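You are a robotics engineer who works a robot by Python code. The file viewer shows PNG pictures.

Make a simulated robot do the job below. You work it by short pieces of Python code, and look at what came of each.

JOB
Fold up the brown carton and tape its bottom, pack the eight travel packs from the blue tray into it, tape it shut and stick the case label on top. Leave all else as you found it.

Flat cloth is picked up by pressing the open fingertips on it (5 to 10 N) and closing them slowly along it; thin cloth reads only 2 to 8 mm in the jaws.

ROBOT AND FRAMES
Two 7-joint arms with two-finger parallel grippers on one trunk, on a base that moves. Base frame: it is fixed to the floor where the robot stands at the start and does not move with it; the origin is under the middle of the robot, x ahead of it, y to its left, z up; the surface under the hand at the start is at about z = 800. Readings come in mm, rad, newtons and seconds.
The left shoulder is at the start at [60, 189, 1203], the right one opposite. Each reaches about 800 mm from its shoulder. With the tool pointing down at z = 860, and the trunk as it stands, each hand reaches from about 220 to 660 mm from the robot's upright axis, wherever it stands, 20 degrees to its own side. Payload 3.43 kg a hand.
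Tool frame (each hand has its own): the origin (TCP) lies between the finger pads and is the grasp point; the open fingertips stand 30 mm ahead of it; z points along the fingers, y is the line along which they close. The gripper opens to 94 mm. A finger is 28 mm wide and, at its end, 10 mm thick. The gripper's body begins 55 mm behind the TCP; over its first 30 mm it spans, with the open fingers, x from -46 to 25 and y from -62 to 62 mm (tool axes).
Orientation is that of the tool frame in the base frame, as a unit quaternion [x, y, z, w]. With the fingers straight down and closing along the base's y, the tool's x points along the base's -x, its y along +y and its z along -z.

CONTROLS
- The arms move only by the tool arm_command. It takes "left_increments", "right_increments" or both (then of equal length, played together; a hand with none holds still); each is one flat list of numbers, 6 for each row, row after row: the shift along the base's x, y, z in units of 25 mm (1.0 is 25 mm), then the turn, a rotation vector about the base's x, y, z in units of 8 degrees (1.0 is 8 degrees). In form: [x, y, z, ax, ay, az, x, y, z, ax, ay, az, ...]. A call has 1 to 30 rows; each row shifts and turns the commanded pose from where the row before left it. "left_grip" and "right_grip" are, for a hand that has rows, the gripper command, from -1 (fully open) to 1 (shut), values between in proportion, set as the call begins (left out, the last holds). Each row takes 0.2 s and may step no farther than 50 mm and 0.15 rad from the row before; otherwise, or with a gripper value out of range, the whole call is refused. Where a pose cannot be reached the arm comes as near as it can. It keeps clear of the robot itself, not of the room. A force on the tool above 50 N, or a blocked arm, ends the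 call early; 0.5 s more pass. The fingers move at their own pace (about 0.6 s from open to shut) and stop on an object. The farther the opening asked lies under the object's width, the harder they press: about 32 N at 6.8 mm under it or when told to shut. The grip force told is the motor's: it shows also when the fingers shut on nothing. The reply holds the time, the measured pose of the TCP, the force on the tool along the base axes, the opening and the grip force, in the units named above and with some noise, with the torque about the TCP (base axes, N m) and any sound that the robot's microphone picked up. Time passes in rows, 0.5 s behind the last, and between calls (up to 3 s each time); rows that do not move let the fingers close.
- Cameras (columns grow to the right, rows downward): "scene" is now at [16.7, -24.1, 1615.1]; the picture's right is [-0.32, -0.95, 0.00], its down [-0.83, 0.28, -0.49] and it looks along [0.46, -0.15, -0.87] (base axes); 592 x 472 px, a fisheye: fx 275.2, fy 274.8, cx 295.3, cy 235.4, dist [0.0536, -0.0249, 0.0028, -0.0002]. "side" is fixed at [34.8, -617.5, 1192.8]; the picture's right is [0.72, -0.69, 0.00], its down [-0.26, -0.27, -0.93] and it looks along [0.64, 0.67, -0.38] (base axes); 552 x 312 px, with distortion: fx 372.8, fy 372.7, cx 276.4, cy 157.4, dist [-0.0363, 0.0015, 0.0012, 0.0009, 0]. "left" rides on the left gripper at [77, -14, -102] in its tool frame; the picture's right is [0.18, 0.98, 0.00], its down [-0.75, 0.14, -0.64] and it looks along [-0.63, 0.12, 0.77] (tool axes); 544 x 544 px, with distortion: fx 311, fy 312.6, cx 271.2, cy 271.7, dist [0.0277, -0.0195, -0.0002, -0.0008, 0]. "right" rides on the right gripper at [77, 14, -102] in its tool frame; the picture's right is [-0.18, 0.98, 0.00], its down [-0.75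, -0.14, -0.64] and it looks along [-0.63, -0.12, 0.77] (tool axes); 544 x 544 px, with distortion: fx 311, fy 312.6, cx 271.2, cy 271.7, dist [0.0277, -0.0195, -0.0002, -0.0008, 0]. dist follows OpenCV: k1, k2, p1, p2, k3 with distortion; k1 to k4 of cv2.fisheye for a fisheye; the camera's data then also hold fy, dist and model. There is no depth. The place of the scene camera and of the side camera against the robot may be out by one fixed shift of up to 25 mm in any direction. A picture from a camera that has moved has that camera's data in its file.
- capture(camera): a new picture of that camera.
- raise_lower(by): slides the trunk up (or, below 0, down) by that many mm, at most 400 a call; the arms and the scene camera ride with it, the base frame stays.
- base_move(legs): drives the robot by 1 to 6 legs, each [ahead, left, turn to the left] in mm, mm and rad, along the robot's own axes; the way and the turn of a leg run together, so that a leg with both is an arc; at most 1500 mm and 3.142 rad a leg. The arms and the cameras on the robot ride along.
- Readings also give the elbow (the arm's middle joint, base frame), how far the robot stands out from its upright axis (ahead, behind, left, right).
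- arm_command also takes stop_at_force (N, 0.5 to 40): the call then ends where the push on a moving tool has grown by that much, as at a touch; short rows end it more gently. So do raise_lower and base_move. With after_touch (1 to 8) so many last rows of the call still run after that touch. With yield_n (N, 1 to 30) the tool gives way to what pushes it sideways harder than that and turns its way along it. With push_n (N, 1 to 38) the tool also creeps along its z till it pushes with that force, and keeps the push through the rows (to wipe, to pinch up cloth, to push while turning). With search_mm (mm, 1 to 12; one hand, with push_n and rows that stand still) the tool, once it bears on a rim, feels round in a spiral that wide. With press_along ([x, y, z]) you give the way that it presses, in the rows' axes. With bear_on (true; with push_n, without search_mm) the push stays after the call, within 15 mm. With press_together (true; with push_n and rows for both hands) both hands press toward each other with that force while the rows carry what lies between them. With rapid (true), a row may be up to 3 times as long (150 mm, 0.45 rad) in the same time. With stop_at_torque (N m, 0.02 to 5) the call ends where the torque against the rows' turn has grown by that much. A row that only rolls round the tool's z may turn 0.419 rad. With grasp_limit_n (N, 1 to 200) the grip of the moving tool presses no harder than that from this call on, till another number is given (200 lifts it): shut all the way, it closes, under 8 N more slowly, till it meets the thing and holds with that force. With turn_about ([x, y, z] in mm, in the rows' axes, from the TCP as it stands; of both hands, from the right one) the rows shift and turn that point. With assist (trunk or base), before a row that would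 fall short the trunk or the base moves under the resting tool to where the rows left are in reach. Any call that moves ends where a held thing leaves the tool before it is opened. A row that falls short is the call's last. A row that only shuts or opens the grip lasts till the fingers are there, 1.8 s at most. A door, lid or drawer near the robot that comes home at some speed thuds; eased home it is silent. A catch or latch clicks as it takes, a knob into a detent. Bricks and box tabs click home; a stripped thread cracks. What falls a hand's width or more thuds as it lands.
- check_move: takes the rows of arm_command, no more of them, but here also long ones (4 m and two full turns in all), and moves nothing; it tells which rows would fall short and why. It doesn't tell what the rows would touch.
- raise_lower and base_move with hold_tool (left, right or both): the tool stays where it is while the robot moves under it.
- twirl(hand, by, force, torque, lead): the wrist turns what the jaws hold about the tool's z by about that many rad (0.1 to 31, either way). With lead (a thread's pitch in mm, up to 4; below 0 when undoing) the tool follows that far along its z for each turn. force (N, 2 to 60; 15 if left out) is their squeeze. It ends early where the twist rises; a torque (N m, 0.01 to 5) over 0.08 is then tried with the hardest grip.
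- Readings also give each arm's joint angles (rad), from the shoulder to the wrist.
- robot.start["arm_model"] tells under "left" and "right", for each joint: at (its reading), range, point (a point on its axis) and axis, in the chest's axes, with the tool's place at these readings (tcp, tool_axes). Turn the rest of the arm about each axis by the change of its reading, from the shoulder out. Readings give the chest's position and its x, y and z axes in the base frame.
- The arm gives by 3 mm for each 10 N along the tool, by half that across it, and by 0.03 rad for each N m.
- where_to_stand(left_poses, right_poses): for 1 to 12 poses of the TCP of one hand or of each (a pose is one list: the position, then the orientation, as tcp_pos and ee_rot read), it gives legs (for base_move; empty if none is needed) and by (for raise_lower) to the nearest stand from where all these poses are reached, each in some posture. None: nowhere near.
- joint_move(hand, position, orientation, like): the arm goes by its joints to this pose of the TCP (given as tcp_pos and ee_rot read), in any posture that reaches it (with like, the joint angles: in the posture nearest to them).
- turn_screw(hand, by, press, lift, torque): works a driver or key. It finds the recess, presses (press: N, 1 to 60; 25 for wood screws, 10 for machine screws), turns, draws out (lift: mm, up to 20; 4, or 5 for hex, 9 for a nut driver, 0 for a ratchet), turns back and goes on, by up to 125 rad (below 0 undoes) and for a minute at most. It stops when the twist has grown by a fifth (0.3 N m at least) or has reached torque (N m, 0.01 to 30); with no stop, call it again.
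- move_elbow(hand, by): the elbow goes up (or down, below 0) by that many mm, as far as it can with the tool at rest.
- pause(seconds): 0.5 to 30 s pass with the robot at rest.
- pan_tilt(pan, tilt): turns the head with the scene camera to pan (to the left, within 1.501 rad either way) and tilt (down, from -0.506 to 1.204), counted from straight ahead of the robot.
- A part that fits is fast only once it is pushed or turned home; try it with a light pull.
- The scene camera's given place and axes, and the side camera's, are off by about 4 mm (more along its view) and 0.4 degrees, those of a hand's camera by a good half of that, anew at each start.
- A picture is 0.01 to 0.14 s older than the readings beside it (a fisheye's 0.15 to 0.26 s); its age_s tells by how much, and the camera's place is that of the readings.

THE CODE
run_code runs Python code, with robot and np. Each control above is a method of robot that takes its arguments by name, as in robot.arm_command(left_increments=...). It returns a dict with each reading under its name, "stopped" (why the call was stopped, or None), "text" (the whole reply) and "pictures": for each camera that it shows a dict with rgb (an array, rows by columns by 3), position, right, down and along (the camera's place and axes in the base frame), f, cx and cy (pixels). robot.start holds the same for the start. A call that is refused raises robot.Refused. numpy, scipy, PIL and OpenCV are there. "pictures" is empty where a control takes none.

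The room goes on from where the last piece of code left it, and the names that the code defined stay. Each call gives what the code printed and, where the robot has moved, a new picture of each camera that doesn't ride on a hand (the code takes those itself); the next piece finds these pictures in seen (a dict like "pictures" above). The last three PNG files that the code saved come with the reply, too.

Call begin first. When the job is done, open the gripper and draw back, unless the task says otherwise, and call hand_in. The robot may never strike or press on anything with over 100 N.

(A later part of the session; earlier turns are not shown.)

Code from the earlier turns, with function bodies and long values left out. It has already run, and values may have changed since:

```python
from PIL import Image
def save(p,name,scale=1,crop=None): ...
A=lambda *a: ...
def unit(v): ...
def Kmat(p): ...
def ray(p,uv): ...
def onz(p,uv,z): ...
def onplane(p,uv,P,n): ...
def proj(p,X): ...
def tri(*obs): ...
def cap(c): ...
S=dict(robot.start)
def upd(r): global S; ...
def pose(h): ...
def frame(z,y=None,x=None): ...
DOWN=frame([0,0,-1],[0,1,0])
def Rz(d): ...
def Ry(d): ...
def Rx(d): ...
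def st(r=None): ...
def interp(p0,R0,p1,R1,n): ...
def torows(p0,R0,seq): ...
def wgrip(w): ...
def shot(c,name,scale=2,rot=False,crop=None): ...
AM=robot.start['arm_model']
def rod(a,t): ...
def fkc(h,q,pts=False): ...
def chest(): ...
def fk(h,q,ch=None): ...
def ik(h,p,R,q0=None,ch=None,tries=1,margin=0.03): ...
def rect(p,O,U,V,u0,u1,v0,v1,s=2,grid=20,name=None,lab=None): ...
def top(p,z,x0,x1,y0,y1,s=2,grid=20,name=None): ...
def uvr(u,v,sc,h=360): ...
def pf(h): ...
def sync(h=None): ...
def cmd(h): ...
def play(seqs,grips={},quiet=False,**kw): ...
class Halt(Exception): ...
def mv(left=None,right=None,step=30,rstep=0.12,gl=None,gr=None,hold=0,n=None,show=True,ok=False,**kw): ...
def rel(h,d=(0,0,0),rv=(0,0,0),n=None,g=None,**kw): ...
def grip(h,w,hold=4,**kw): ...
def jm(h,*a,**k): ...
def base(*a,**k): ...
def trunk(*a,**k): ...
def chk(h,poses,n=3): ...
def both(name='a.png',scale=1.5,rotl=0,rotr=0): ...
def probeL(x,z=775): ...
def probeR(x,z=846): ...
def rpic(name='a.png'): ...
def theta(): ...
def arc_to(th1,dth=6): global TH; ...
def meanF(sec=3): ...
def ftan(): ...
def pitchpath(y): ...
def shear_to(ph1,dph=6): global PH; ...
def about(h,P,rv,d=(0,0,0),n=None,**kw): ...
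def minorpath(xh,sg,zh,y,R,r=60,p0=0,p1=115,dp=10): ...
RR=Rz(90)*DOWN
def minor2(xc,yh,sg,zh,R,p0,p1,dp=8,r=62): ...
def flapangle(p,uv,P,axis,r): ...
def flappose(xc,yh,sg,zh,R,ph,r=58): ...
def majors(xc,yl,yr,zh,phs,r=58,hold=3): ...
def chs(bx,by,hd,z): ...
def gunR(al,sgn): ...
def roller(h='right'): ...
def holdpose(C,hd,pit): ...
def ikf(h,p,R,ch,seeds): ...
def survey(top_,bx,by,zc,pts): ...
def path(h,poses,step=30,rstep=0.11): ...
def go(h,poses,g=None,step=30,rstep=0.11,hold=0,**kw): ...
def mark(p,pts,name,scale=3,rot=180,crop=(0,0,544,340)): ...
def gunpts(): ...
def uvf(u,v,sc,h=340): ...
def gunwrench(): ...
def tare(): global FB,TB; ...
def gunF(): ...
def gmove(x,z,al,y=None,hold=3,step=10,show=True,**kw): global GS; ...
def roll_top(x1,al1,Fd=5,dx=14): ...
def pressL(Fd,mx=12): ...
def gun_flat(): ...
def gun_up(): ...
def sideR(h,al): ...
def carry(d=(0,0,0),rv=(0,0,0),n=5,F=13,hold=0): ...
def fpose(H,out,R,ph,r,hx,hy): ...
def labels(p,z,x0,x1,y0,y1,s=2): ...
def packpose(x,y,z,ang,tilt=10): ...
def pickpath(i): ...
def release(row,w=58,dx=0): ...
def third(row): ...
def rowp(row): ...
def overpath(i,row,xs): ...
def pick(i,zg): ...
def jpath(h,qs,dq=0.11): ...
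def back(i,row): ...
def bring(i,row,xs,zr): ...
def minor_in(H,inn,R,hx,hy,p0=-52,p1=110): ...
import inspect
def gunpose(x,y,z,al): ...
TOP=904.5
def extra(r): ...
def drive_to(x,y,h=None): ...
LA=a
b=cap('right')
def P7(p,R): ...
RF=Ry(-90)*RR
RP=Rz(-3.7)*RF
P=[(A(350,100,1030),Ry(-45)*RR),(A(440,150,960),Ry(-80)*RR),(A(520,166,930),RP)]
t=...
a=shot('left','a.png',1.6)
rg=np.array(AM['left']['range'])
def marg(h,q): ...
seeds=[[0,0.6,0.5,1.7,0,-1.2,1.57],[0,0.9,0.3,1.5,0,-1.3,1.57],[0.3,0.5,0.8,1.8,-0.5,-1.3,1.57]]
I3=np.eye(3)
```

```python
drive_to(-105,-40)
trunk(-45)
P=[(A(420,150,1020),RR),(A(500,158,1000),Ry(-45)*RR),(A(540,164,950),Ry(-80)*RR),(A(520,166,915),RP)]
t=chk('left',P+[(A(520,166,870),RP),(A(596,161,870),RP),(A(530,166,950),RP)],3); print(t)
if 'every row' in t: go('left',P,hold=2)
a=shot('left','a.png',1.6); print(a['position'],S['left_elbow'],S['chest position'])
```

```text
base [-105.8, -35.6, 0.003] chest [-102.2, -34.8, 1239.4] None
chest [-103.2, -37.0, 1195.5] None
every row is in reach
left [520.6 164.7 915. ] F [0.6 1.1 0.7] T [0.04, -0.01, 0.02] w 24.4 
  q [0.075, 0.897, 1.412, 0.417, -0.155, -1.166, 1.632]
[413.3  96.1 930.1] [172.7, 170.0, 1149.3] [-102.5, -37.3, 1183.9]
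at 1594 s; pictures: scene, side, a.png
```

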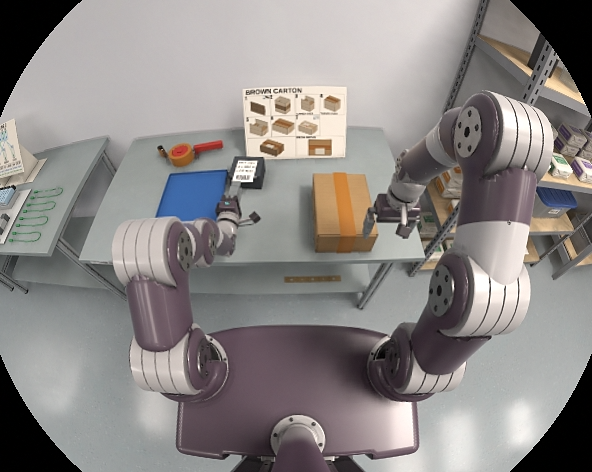

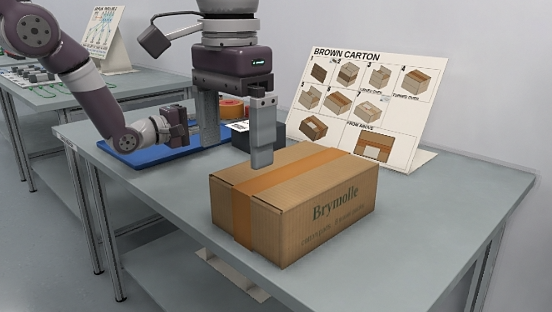

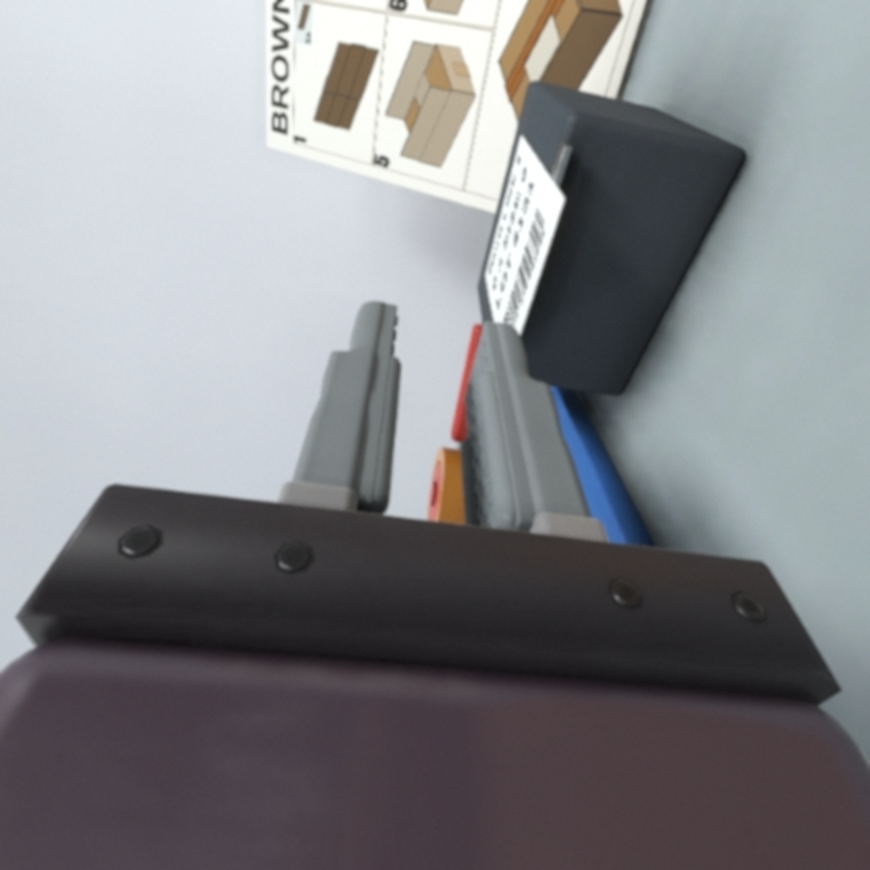

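```python
for X,uv in (([605,121.7,870],(567,197)),([723.5,113.3,870],(522,135)),([729,193,870],(484,277))):
    print(tri((LA,proj(LA,X)[0]),(a,(A(uv)+.5)/1.6-.5)))
mv(left=(A(525,166,880),RP),step=10,stop_at_force=6,hold=3)
a=cap('left'); print(a['position'])
Image.fromarray(a['rgb']).rotate(-90).resize((1088,1088),Image.LANCZOS).save('a.png')
shot('side','b.png',5,crop=(90,80,290,180))
```

```text
(array([602.3, 122.5, 876. ]), [0.4, 0.4])
(array([716.8, 114.6, 876.5]), [0.6, 0.6])
(array([721.2, 191.5, 877.4]), [0.5, 0.5])
left [525.6 165.4 880.8] err [ 0.6 -0.6  0.8] 0.1deg F [-0.8, -0.3, -0.2] w 24.4 g 0.0
[418.3  98.  895.3]
at 1596 s; pictures: scene, side, a.png, b.png
```

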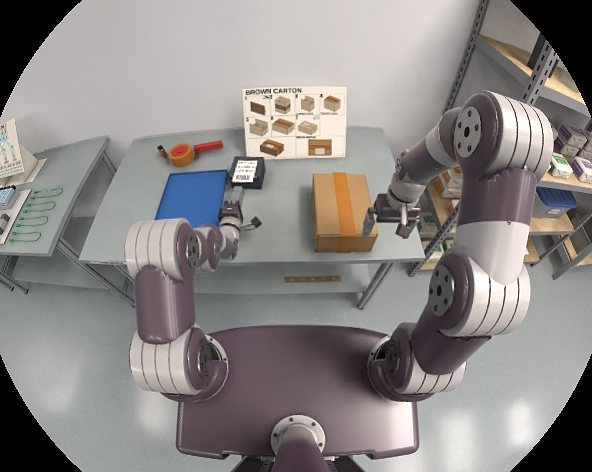

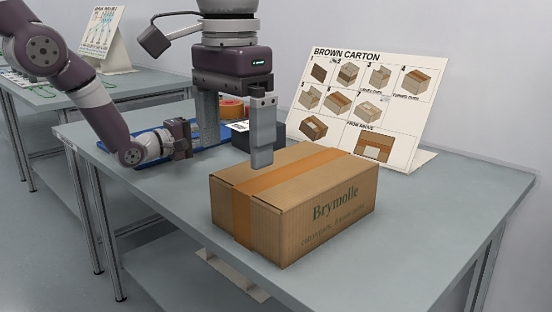

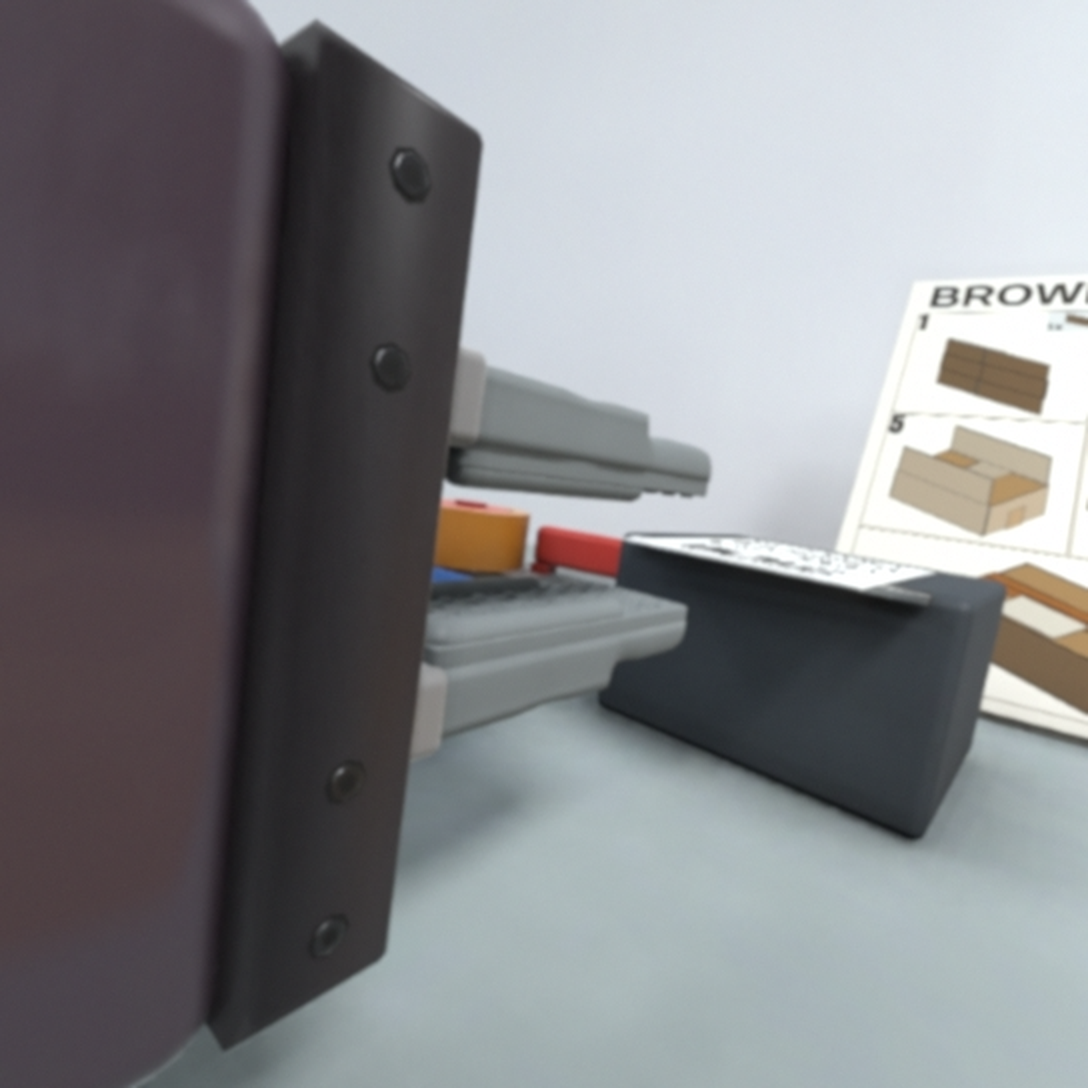

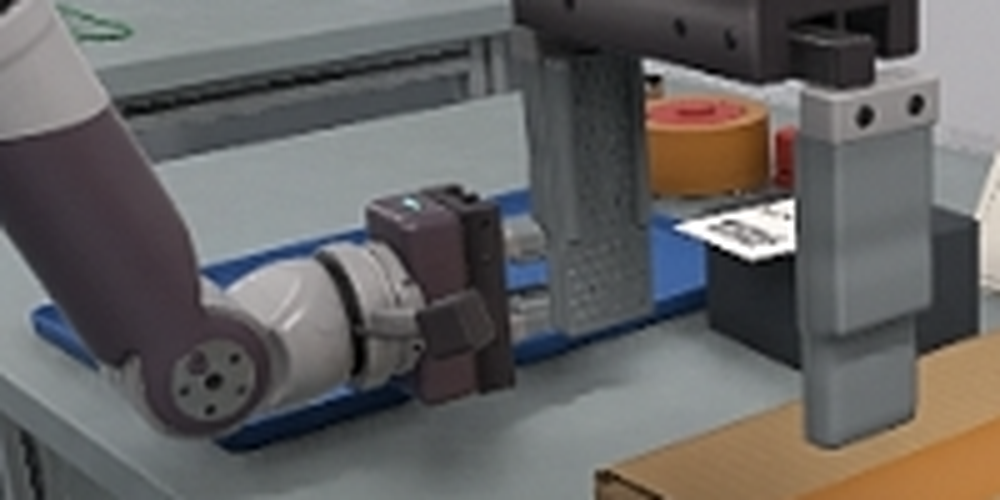

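```python
for X,uv in (([605,121.7,870],(862,589)),([610,201,870],(631,539))):
    print(tri((LA,proj(LA,X)[0]),(a,(uv[1]/2-.25,543.25-uv[0]/2))))
rel('left',g=1.0,hold=6)
a0=cap('left')
grip('left',20,hold=5)
mv(left=(A(565,163.4,876.5),RP),step=10,stop_at_force=5,hold=3)
a1=cap('left')
im=Image.new('RGB',(1400,700))
for i,p_ in enumerate((a0,a1)): im.paste(Image.fromarray(p_['rgb']).rotate(-90).crop((200,150,480,430)).resize((700,700),Image.LANCZOS),(700*i,0))
im.save('a.png')
```

```text
(array([602.2, 123.6, 875.5]), [1.5, 1.5])
(array([607.8, 198.7, 875.5]), [0.7, 0.7])
left [525.6 165.4 880.7] err [ 0.6 -0.6  0.7] 0.1deg F [0.5, 0.6, 0.3] w 0.0 g 24.4
left [525.5 165.4 880.6] err [ 0.5 -0.6  0.6] 0.1deg F [0.7, 0.0, -0.7] w 19.9 g 0.1
left [565.4 163.5 877.2] err [0.4 0.1 0.7] 0.1deg F [0.7, -1.0, 0.1] w 19.9 g 0.1
at 1602 s; pictures: scene, side, a.png
```

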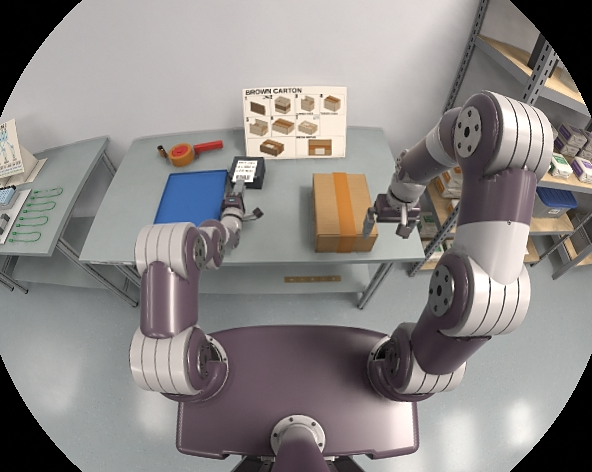

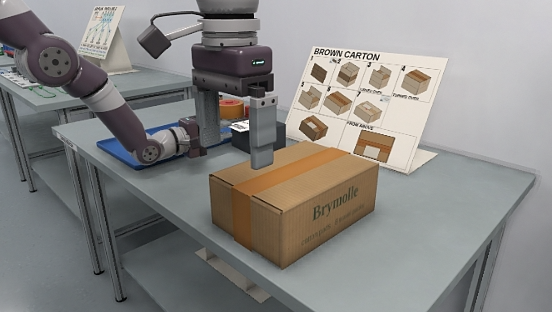

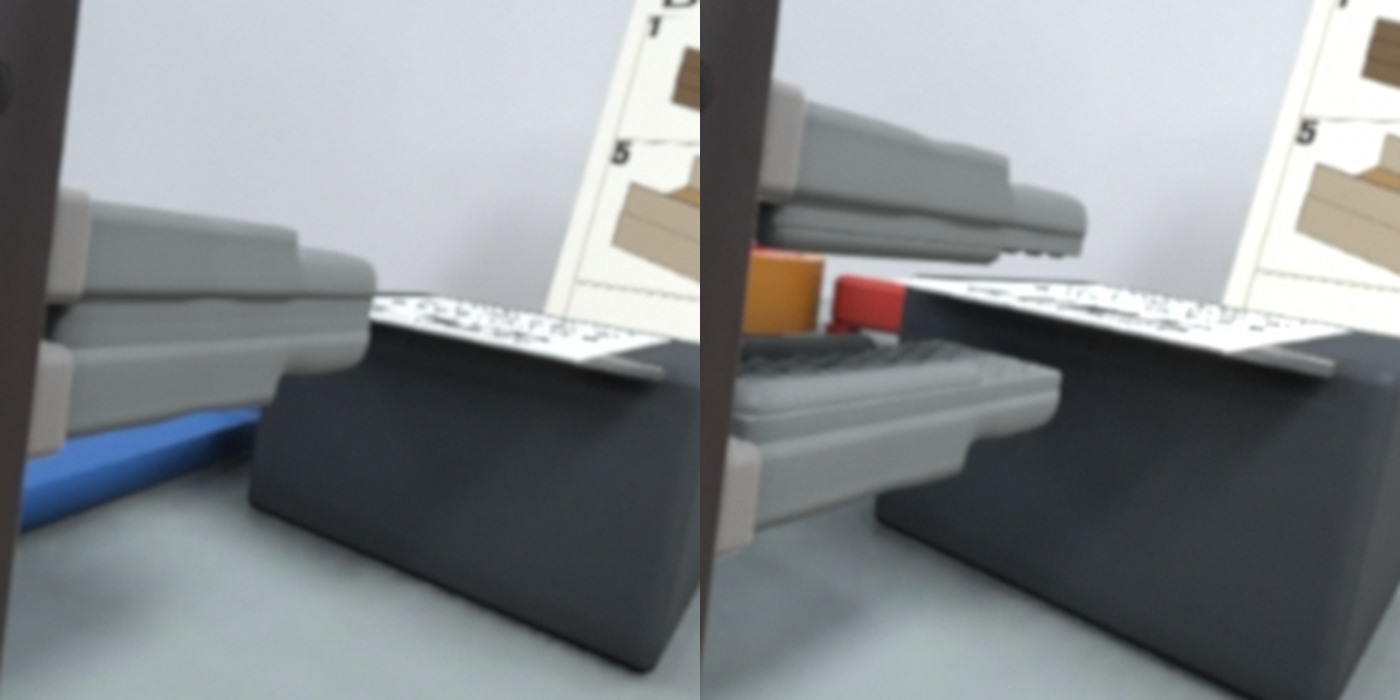

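```python
mv(left=(A(589.7,161.9,875.3),RP),step=4,stop_at_force=4,hold=3)
a1=cap('left')
grip('left',8,hold=5)
a2=cap('left')
def lz(ps,name='a.png',crop=(200,150,480,430)):
    im=Image.new('RGB',(700*len(ps),700))
    for i,p_ in enumerate(ps): im.paste(Image.fromarray(p_['rgb']).rotate(-90).crop(crop).resize((700,700),Image.LANCZOS),(700*i,0))
    im.save(name)
lz([a1,a2])
```

```text
left [589.  161.6 874.3] err [-0.7 -0.3 -1. ] 0.1deg F [-0.2, -0.8, -1.1] w 19.9 g 0.0
left [589.2 162.  877.5] err [-0.5  0.1  2.2] 0.2deg F [0.1, -0.6, 0.4] w 7.9 g 0.0
at 1605 s; pictures: scene, side, a.png
```

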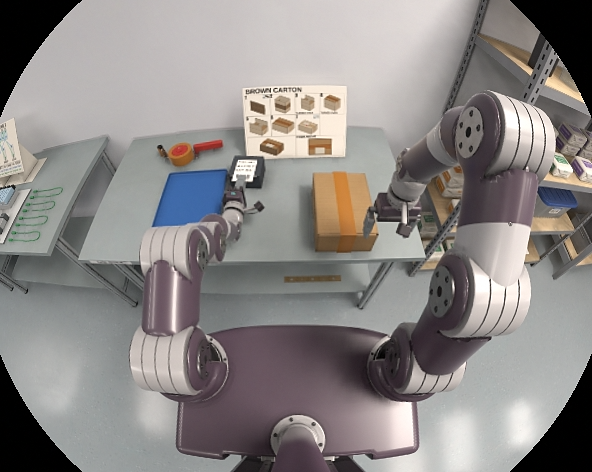

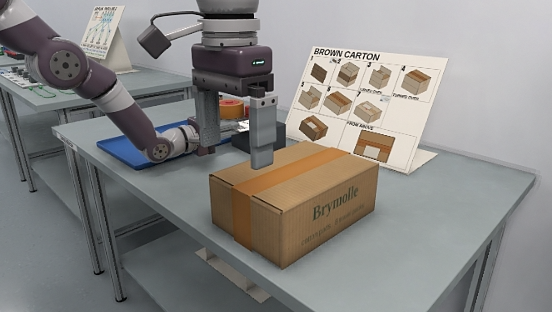

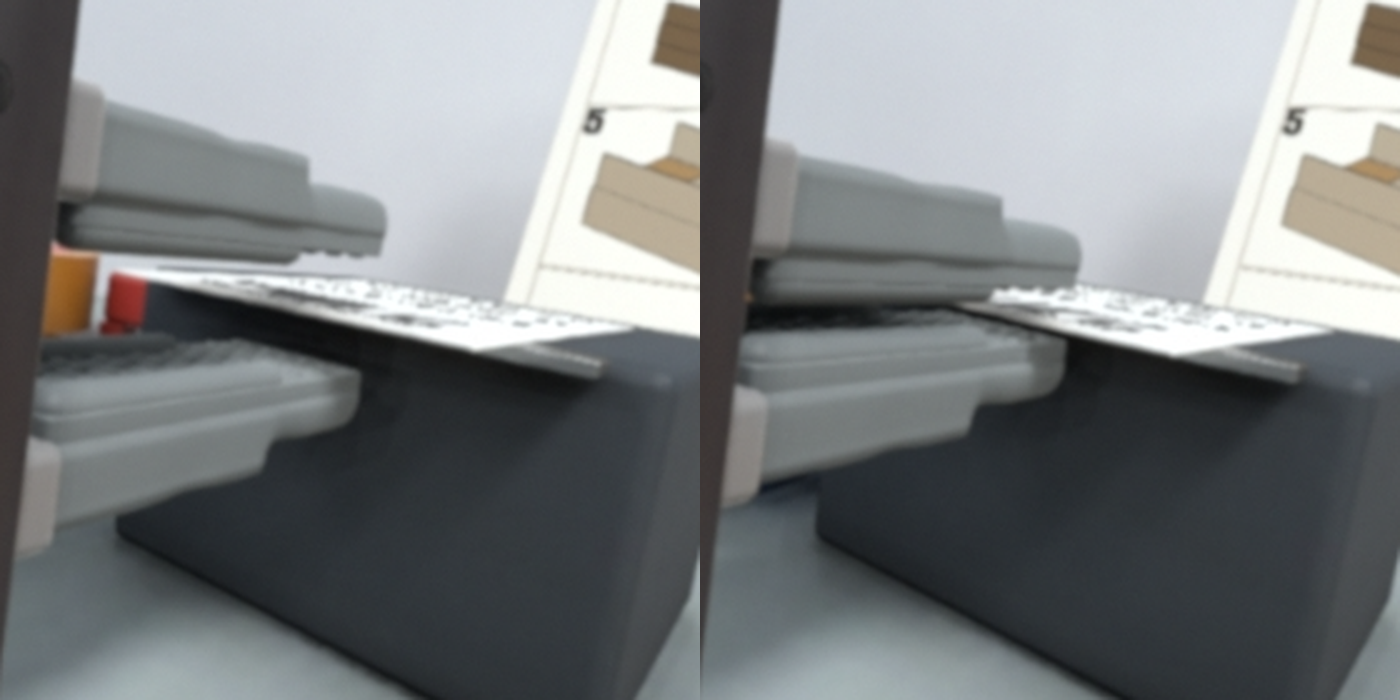

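```python
rel('left',(0.5,0,-1.5),hold=3)
rel('left',g=1.0,hold=6)
a1=cap('left')
rel('left',(-6,0.4,2),step=2,hold=2,stop_at_force=12)
a2=cap('left'); lz([a1,a2])
```

```text
left [589.8 161.9 875.4] err [-0.4  0.   1.6] 0.2deg F [-0.8, -1.0, -0.1] w 7.9 g 0.0
left [590.  161.9 875.8] err [-0.2  0.   2. ] 0.5deg F [0.1, -0.3, 2.7] w 0.0 g 30.0
left [584.9 163.4 875.9] err [0.7 1.1 0.1] 0.2deg F [-0.1, 0.0, 0.6] w 0.0 g 29.9
at 1610 s; pictures: scene, side, a.png
```

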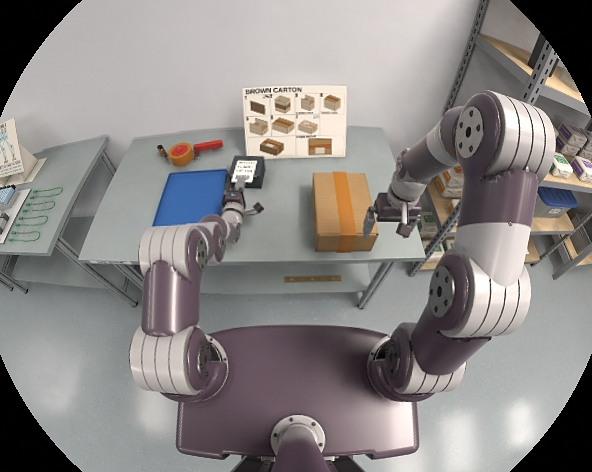

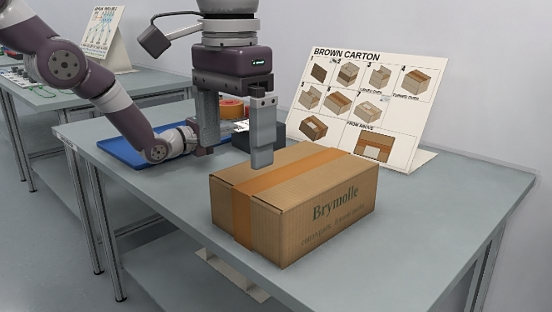

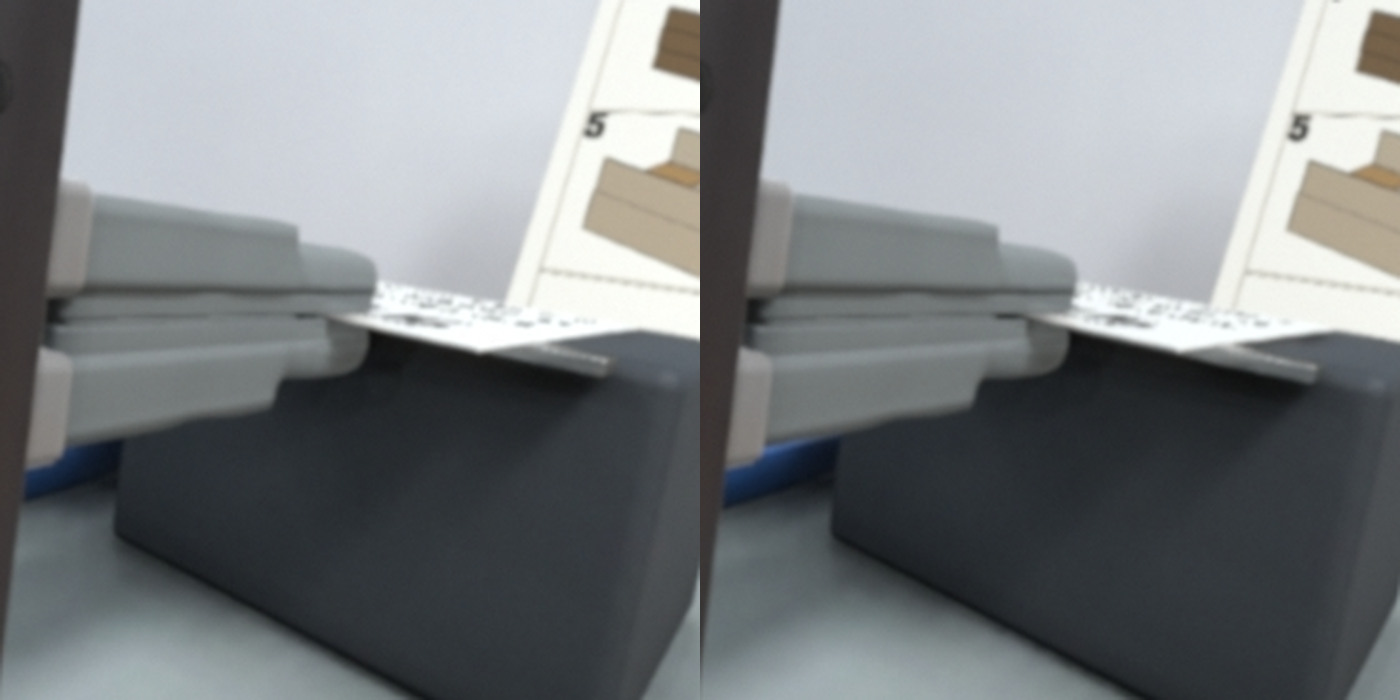

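```python
rel('left',(-25,1.6,8),step=4,hold=2,stop_at_force=10)
a1=cap('left')
rel('left',(-25,1.6,35),step=8,hold=3,stop_at_force=10)
a2=cap('left'); lz([a1,a2])
shot('scene','b.png',6,crop=(190,130,310,250))
```

```text
left [558.8 163.8 884.7] err [-0.4 -0.1  0.9] 0.2deg F [0.6, 0.0, 0.4] w 0.0 g 29.5
left [534.  165.  919.5] err [-0.2 -0.5  0.7] 0.2deg F [-0.2, 0.4, 0.3] w 0.0 g 29.8
at 1614 s; pictures: scene, side, a.png, b.png
```

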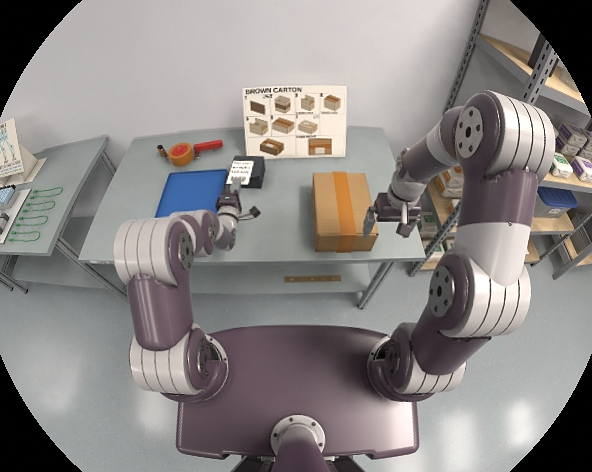

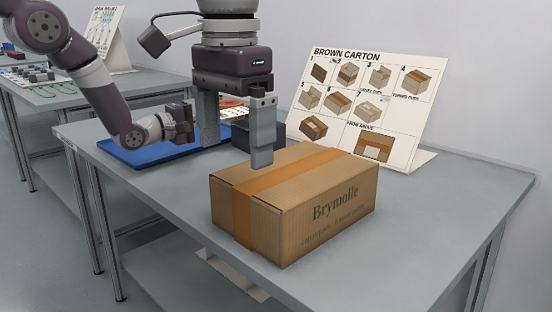

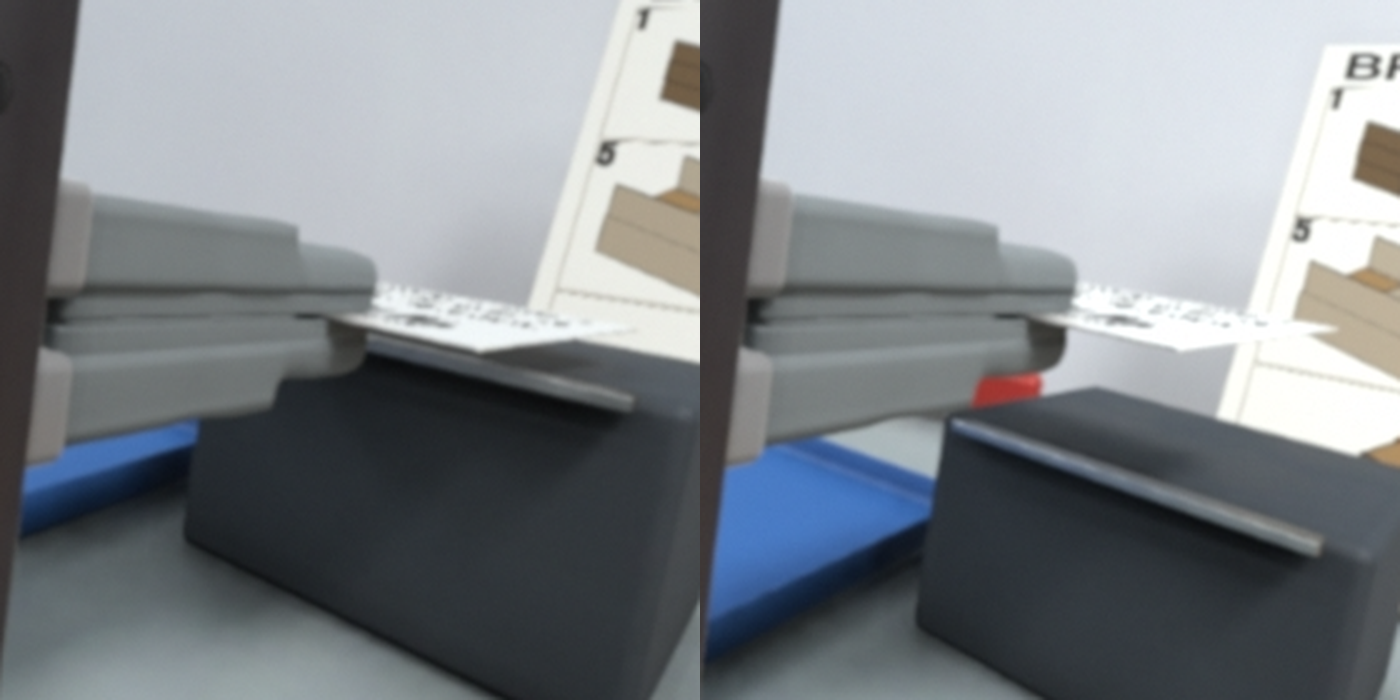

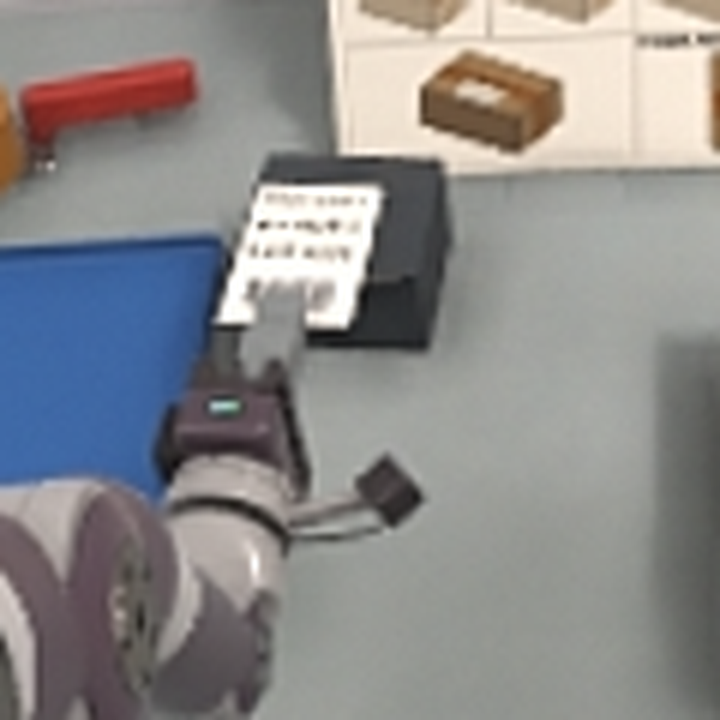

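```python
go('left',[(A(510,160,1020),RF)],step=15)
drive_to(-185,-250)
st(); print(S['left_joint angles'])
a2=cap('left'); lz([a2])
```

```text
left [ 510.3  159.9 1019.7] F [-0.2  1.  -0.2] T [0.0, 0.01, 0.01] w 0.0 
  q [0.024, 0.401, 1.464, 0.846, -0.028, -1.143, 1.583]
base [-186.9, -249.5, -0.003] chest [-182.9, -251.2, 1187.1] None
left [ 430.5  -54.9 1021.8] z [1.0, 0.0, -0.0] y [-0.0, 0.0, -1.0] F [0.8, -0.5, -0.2] T [-0.03, 0.01, -0.01] w 0.0 g 29.9
right [ 211.1 -476.2 1037.2] z [-0.0, 0.0, -1.0] y [-0.01, 1.0, 0.0] F [0.1, 0.8, 0.0] T [0.01, -0.02, 0.0] w 93.7 g 0.1
t 1618.3 stopped None
[0.024, 0.401, 1.466, 0.848, -0.028, -1.145, 1.583]
at 1618 s; pictures: scene, side, a.png
```

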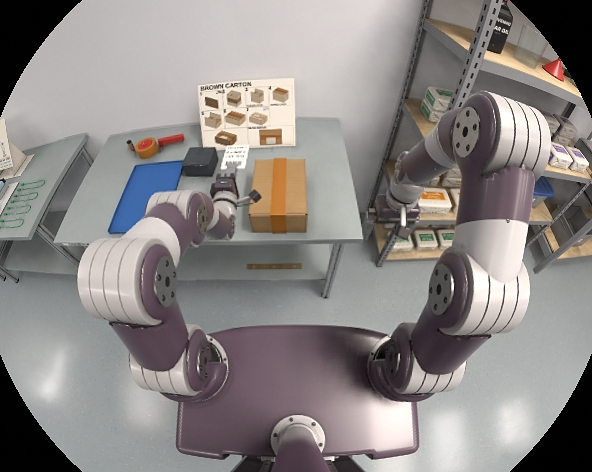

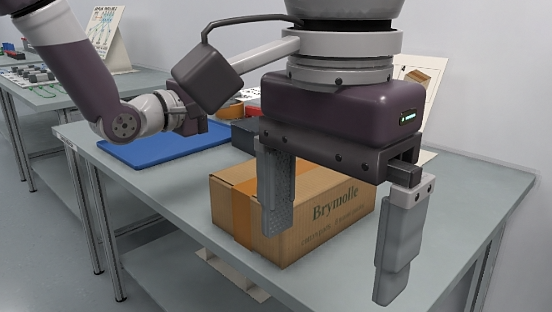

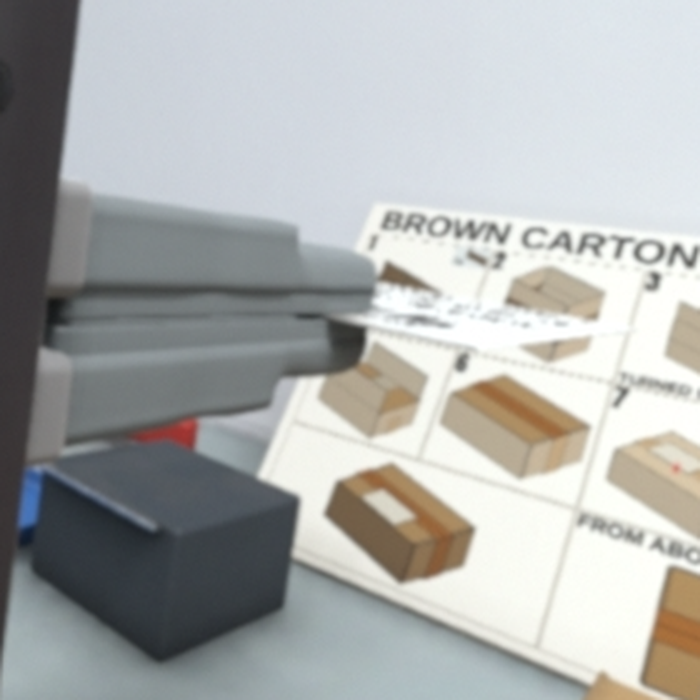

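```python
TH=10; RLAY=Rz(0.4)*Ry(TH)*RF
LFAR=A(1,0,132)   # middle of label's far edge in the tool frame
def laypose(xf,yc,dz,R=None):
    R=RLAY if R is None else R
    return A(xf,yc,TOP+dz)-R.apply(LFAR),R
print(laypose(538,-144,0))
t=chk('left',[laypose(520,-144,90),laypose(530,-144,25),laypose(538,-144,0),laypose(480,-144,2),laypose(470,-100,90)],3); print(t)
pp_,Rp_=holdpose([522,-144,TOP+4],50,55)
t2=chk('right',[(A(330,-380,1050),Rz(25)*Ry(-18)*DOWN),(pp_+A(0,-90,90),Rp_),(pp_+A(0,0,30),Rp_),(pp_+A(0,0,-8),Rp_)],3); print(t2)
if 'every row' in t: go('left',[laypose(520,-144,90),laypose(528,-144,25)],step=15,hold=2)
if 'every row' in t2: go('right',[(A(330,-380,1050),Rz(25)*Ry(-18)*DOWN),(pp_+A(-20,-70,90),Rp_)],g=1.0,hold=2)
a,b=cap('left'),cap('right')
Image.fromarray(a['rgb']).rotate(-90).resize((900,900),Image.LANCZOS).save('a.png')
Image.fromarray(b['rgb']).rotate(180).resize((1088,1088),Image.LANCZOS).save('b.png')
shot('scene','c.png',6,crop=(220,130,340,250))
```

```text
(array([ 408. , -143.9,  927.4]), Rotation.from_matrix(array([[ 0. , -0.2,  1. ],
                            [-1. , -0. ,  0. ],
                            [-0. , -1. , -0.2]])))
every row is in reach
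right hand would fall short: row 11, 12 (row 11: the arm is stretched; short by 14.0 mm and 0.0 rad; the last pose is in reach with the trunk moved by -50.0 mm; with assist the robot looks for a place from which the rows are in reach)
left [ 394.7 -142.9  953.6] F [-0.4 -0.2 -0.8] T [-0.01, 0.0, 0.01] w 0.0 
  q [-0.253, 0.55, 1.424, 0.878, 0.283, -1.122, 1.489]
at 1621 s; pictures: scene, side, a.png, b.png, c.png
```

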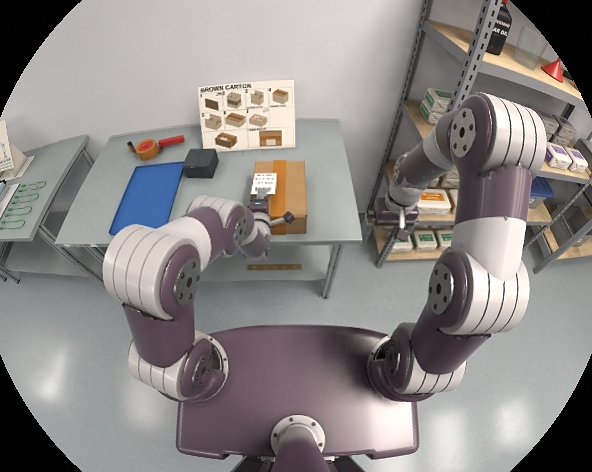

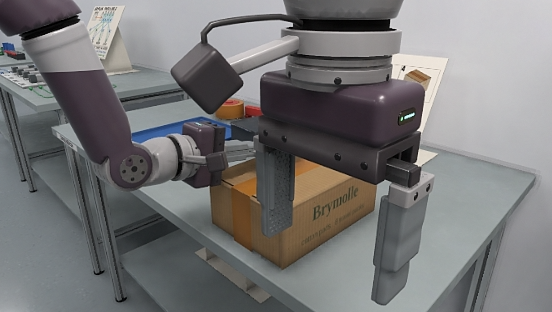

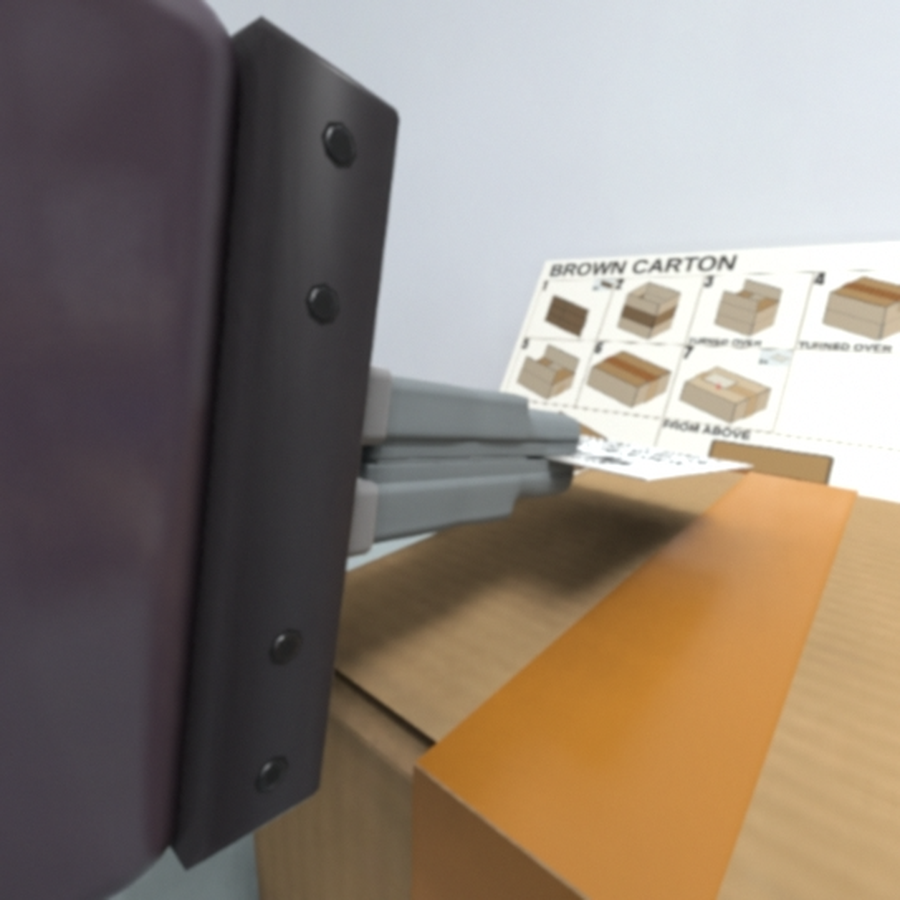

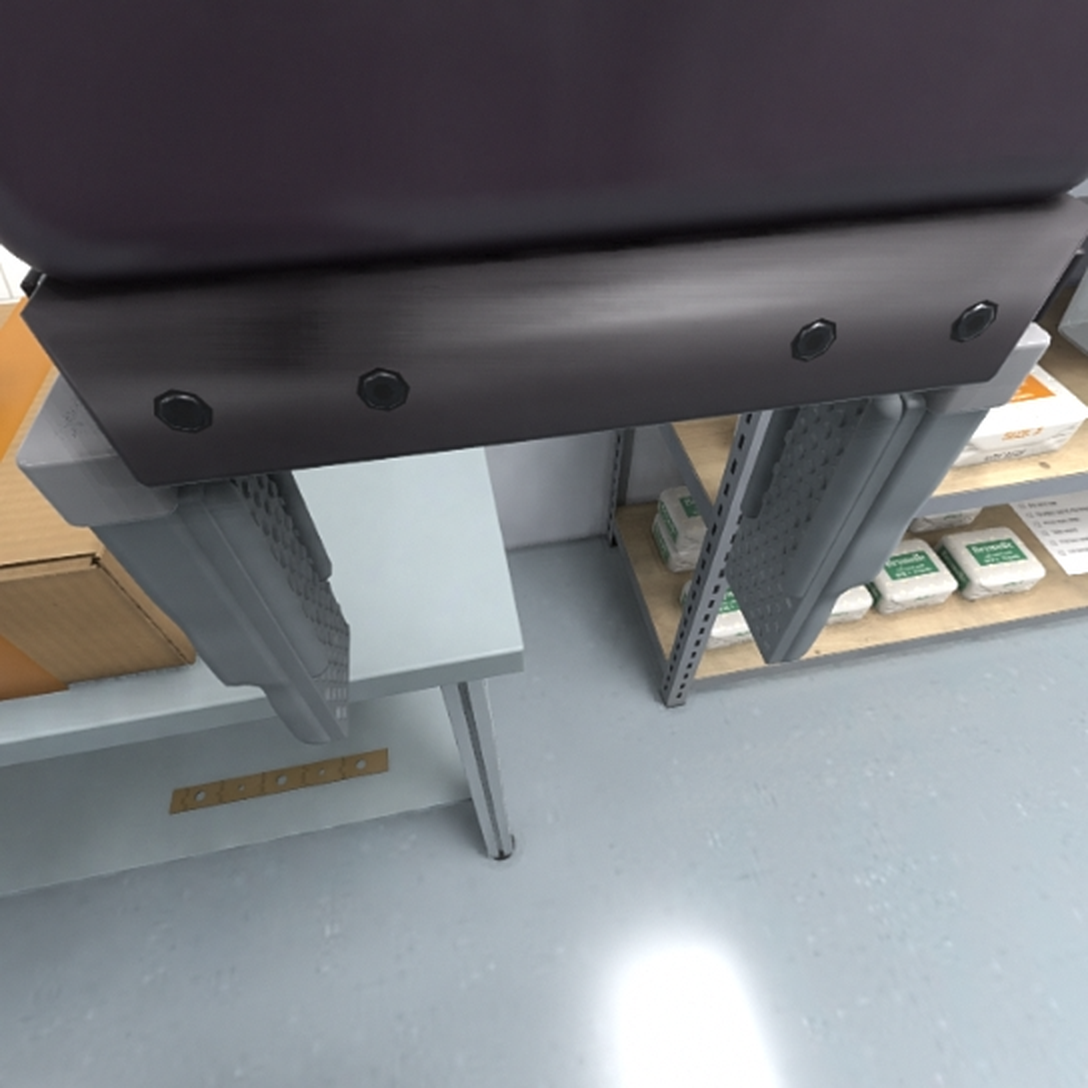

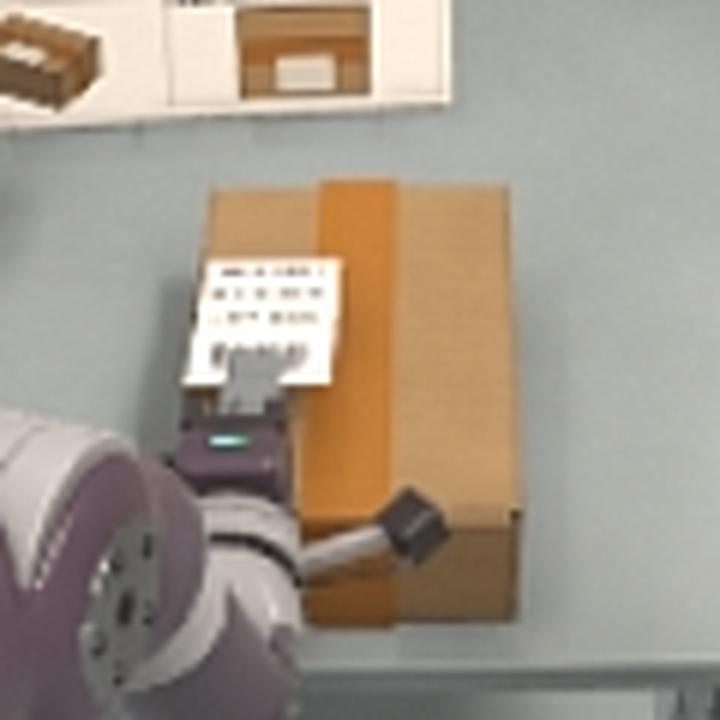

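```python
go('left',[laypose(518,-144,55)],step=15)
base([45,25,0],hold_tool='left')
t=chk('left',[laypose(528,-144,25),laypose(538,-144,0),laypose(480,-144,2),laypose(480,-100,90)],3); print(t)
t2=chk('right',[(A(350,-380,1050),Rz(25)*Ry(-18)*DOWN),(pp_+A(0,-90,90),Rp_),(pp_+A(0,0,30),Rp_),(pp_+A(0,0,-15),Rp_)],3); print(t2)
if 'every row' in t: go('left',[laypose(530,-144,25)],step=15,hold=2)
if 'every row' in t2: go('right',[(A(350,-380,1050),Rz(25)*Ry(-18)*DOWN),(pp_+A(-10,-70,90),Rp_)],g=1.0,hold=2)
a,b=cap('left'),cap('right')
Image.fromarray(b['rgb']).rotate(180).resize((1088,1088),Image.LANCZOS).save('b.png')
p,R=pose('left')
cs=[p+R.apply([x,0,z]) for x in (-37.5,39.5) for z in (17,132)]
mark(b,cs,'c.png',2.5,180,(0,0,544,544)); print(np.round(cs,1))
```

```text
left [ 387.1 -143.8  982.8] F [ 0.4  0.1 -0.5] T [0.03, -0.04, 0.01] w 0.0 
  q [-0.26, 0.394, 1.457, 0.986, 0.293, -1.108, 1.482]
base [-142.1, -224.8, 0.001] chest [-139.1, -226.3, 1196.0] None
every row is in reach
every row is in reach
left [ 401.2 -146.5  954.1] F [-0.4  0.1  0.5] T [0.03, 0.0, -0.01] w 0.0 
  q [-0.375, 0.485, 1.45, 1.002, 0.403, -1.204, 1.489]
right [ 502.4 -226.7 1030.1] F [-0.2 -0.9  0.4] T [0.04, -0.02, 0.0] w 0.0 
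  q [-0.192, 0.85, 0.288, 1.091, 0.761, 0.546, -1.267]
[[ 417.7 -108.5  951.1]
 [ 530.9 -107.8  930.7]
 [ 418.2 -185.5  951.1]
 [ 531.3 -184.8  930.7]]
at 1629 s; pictures: scene, side, b.png, c.png
```

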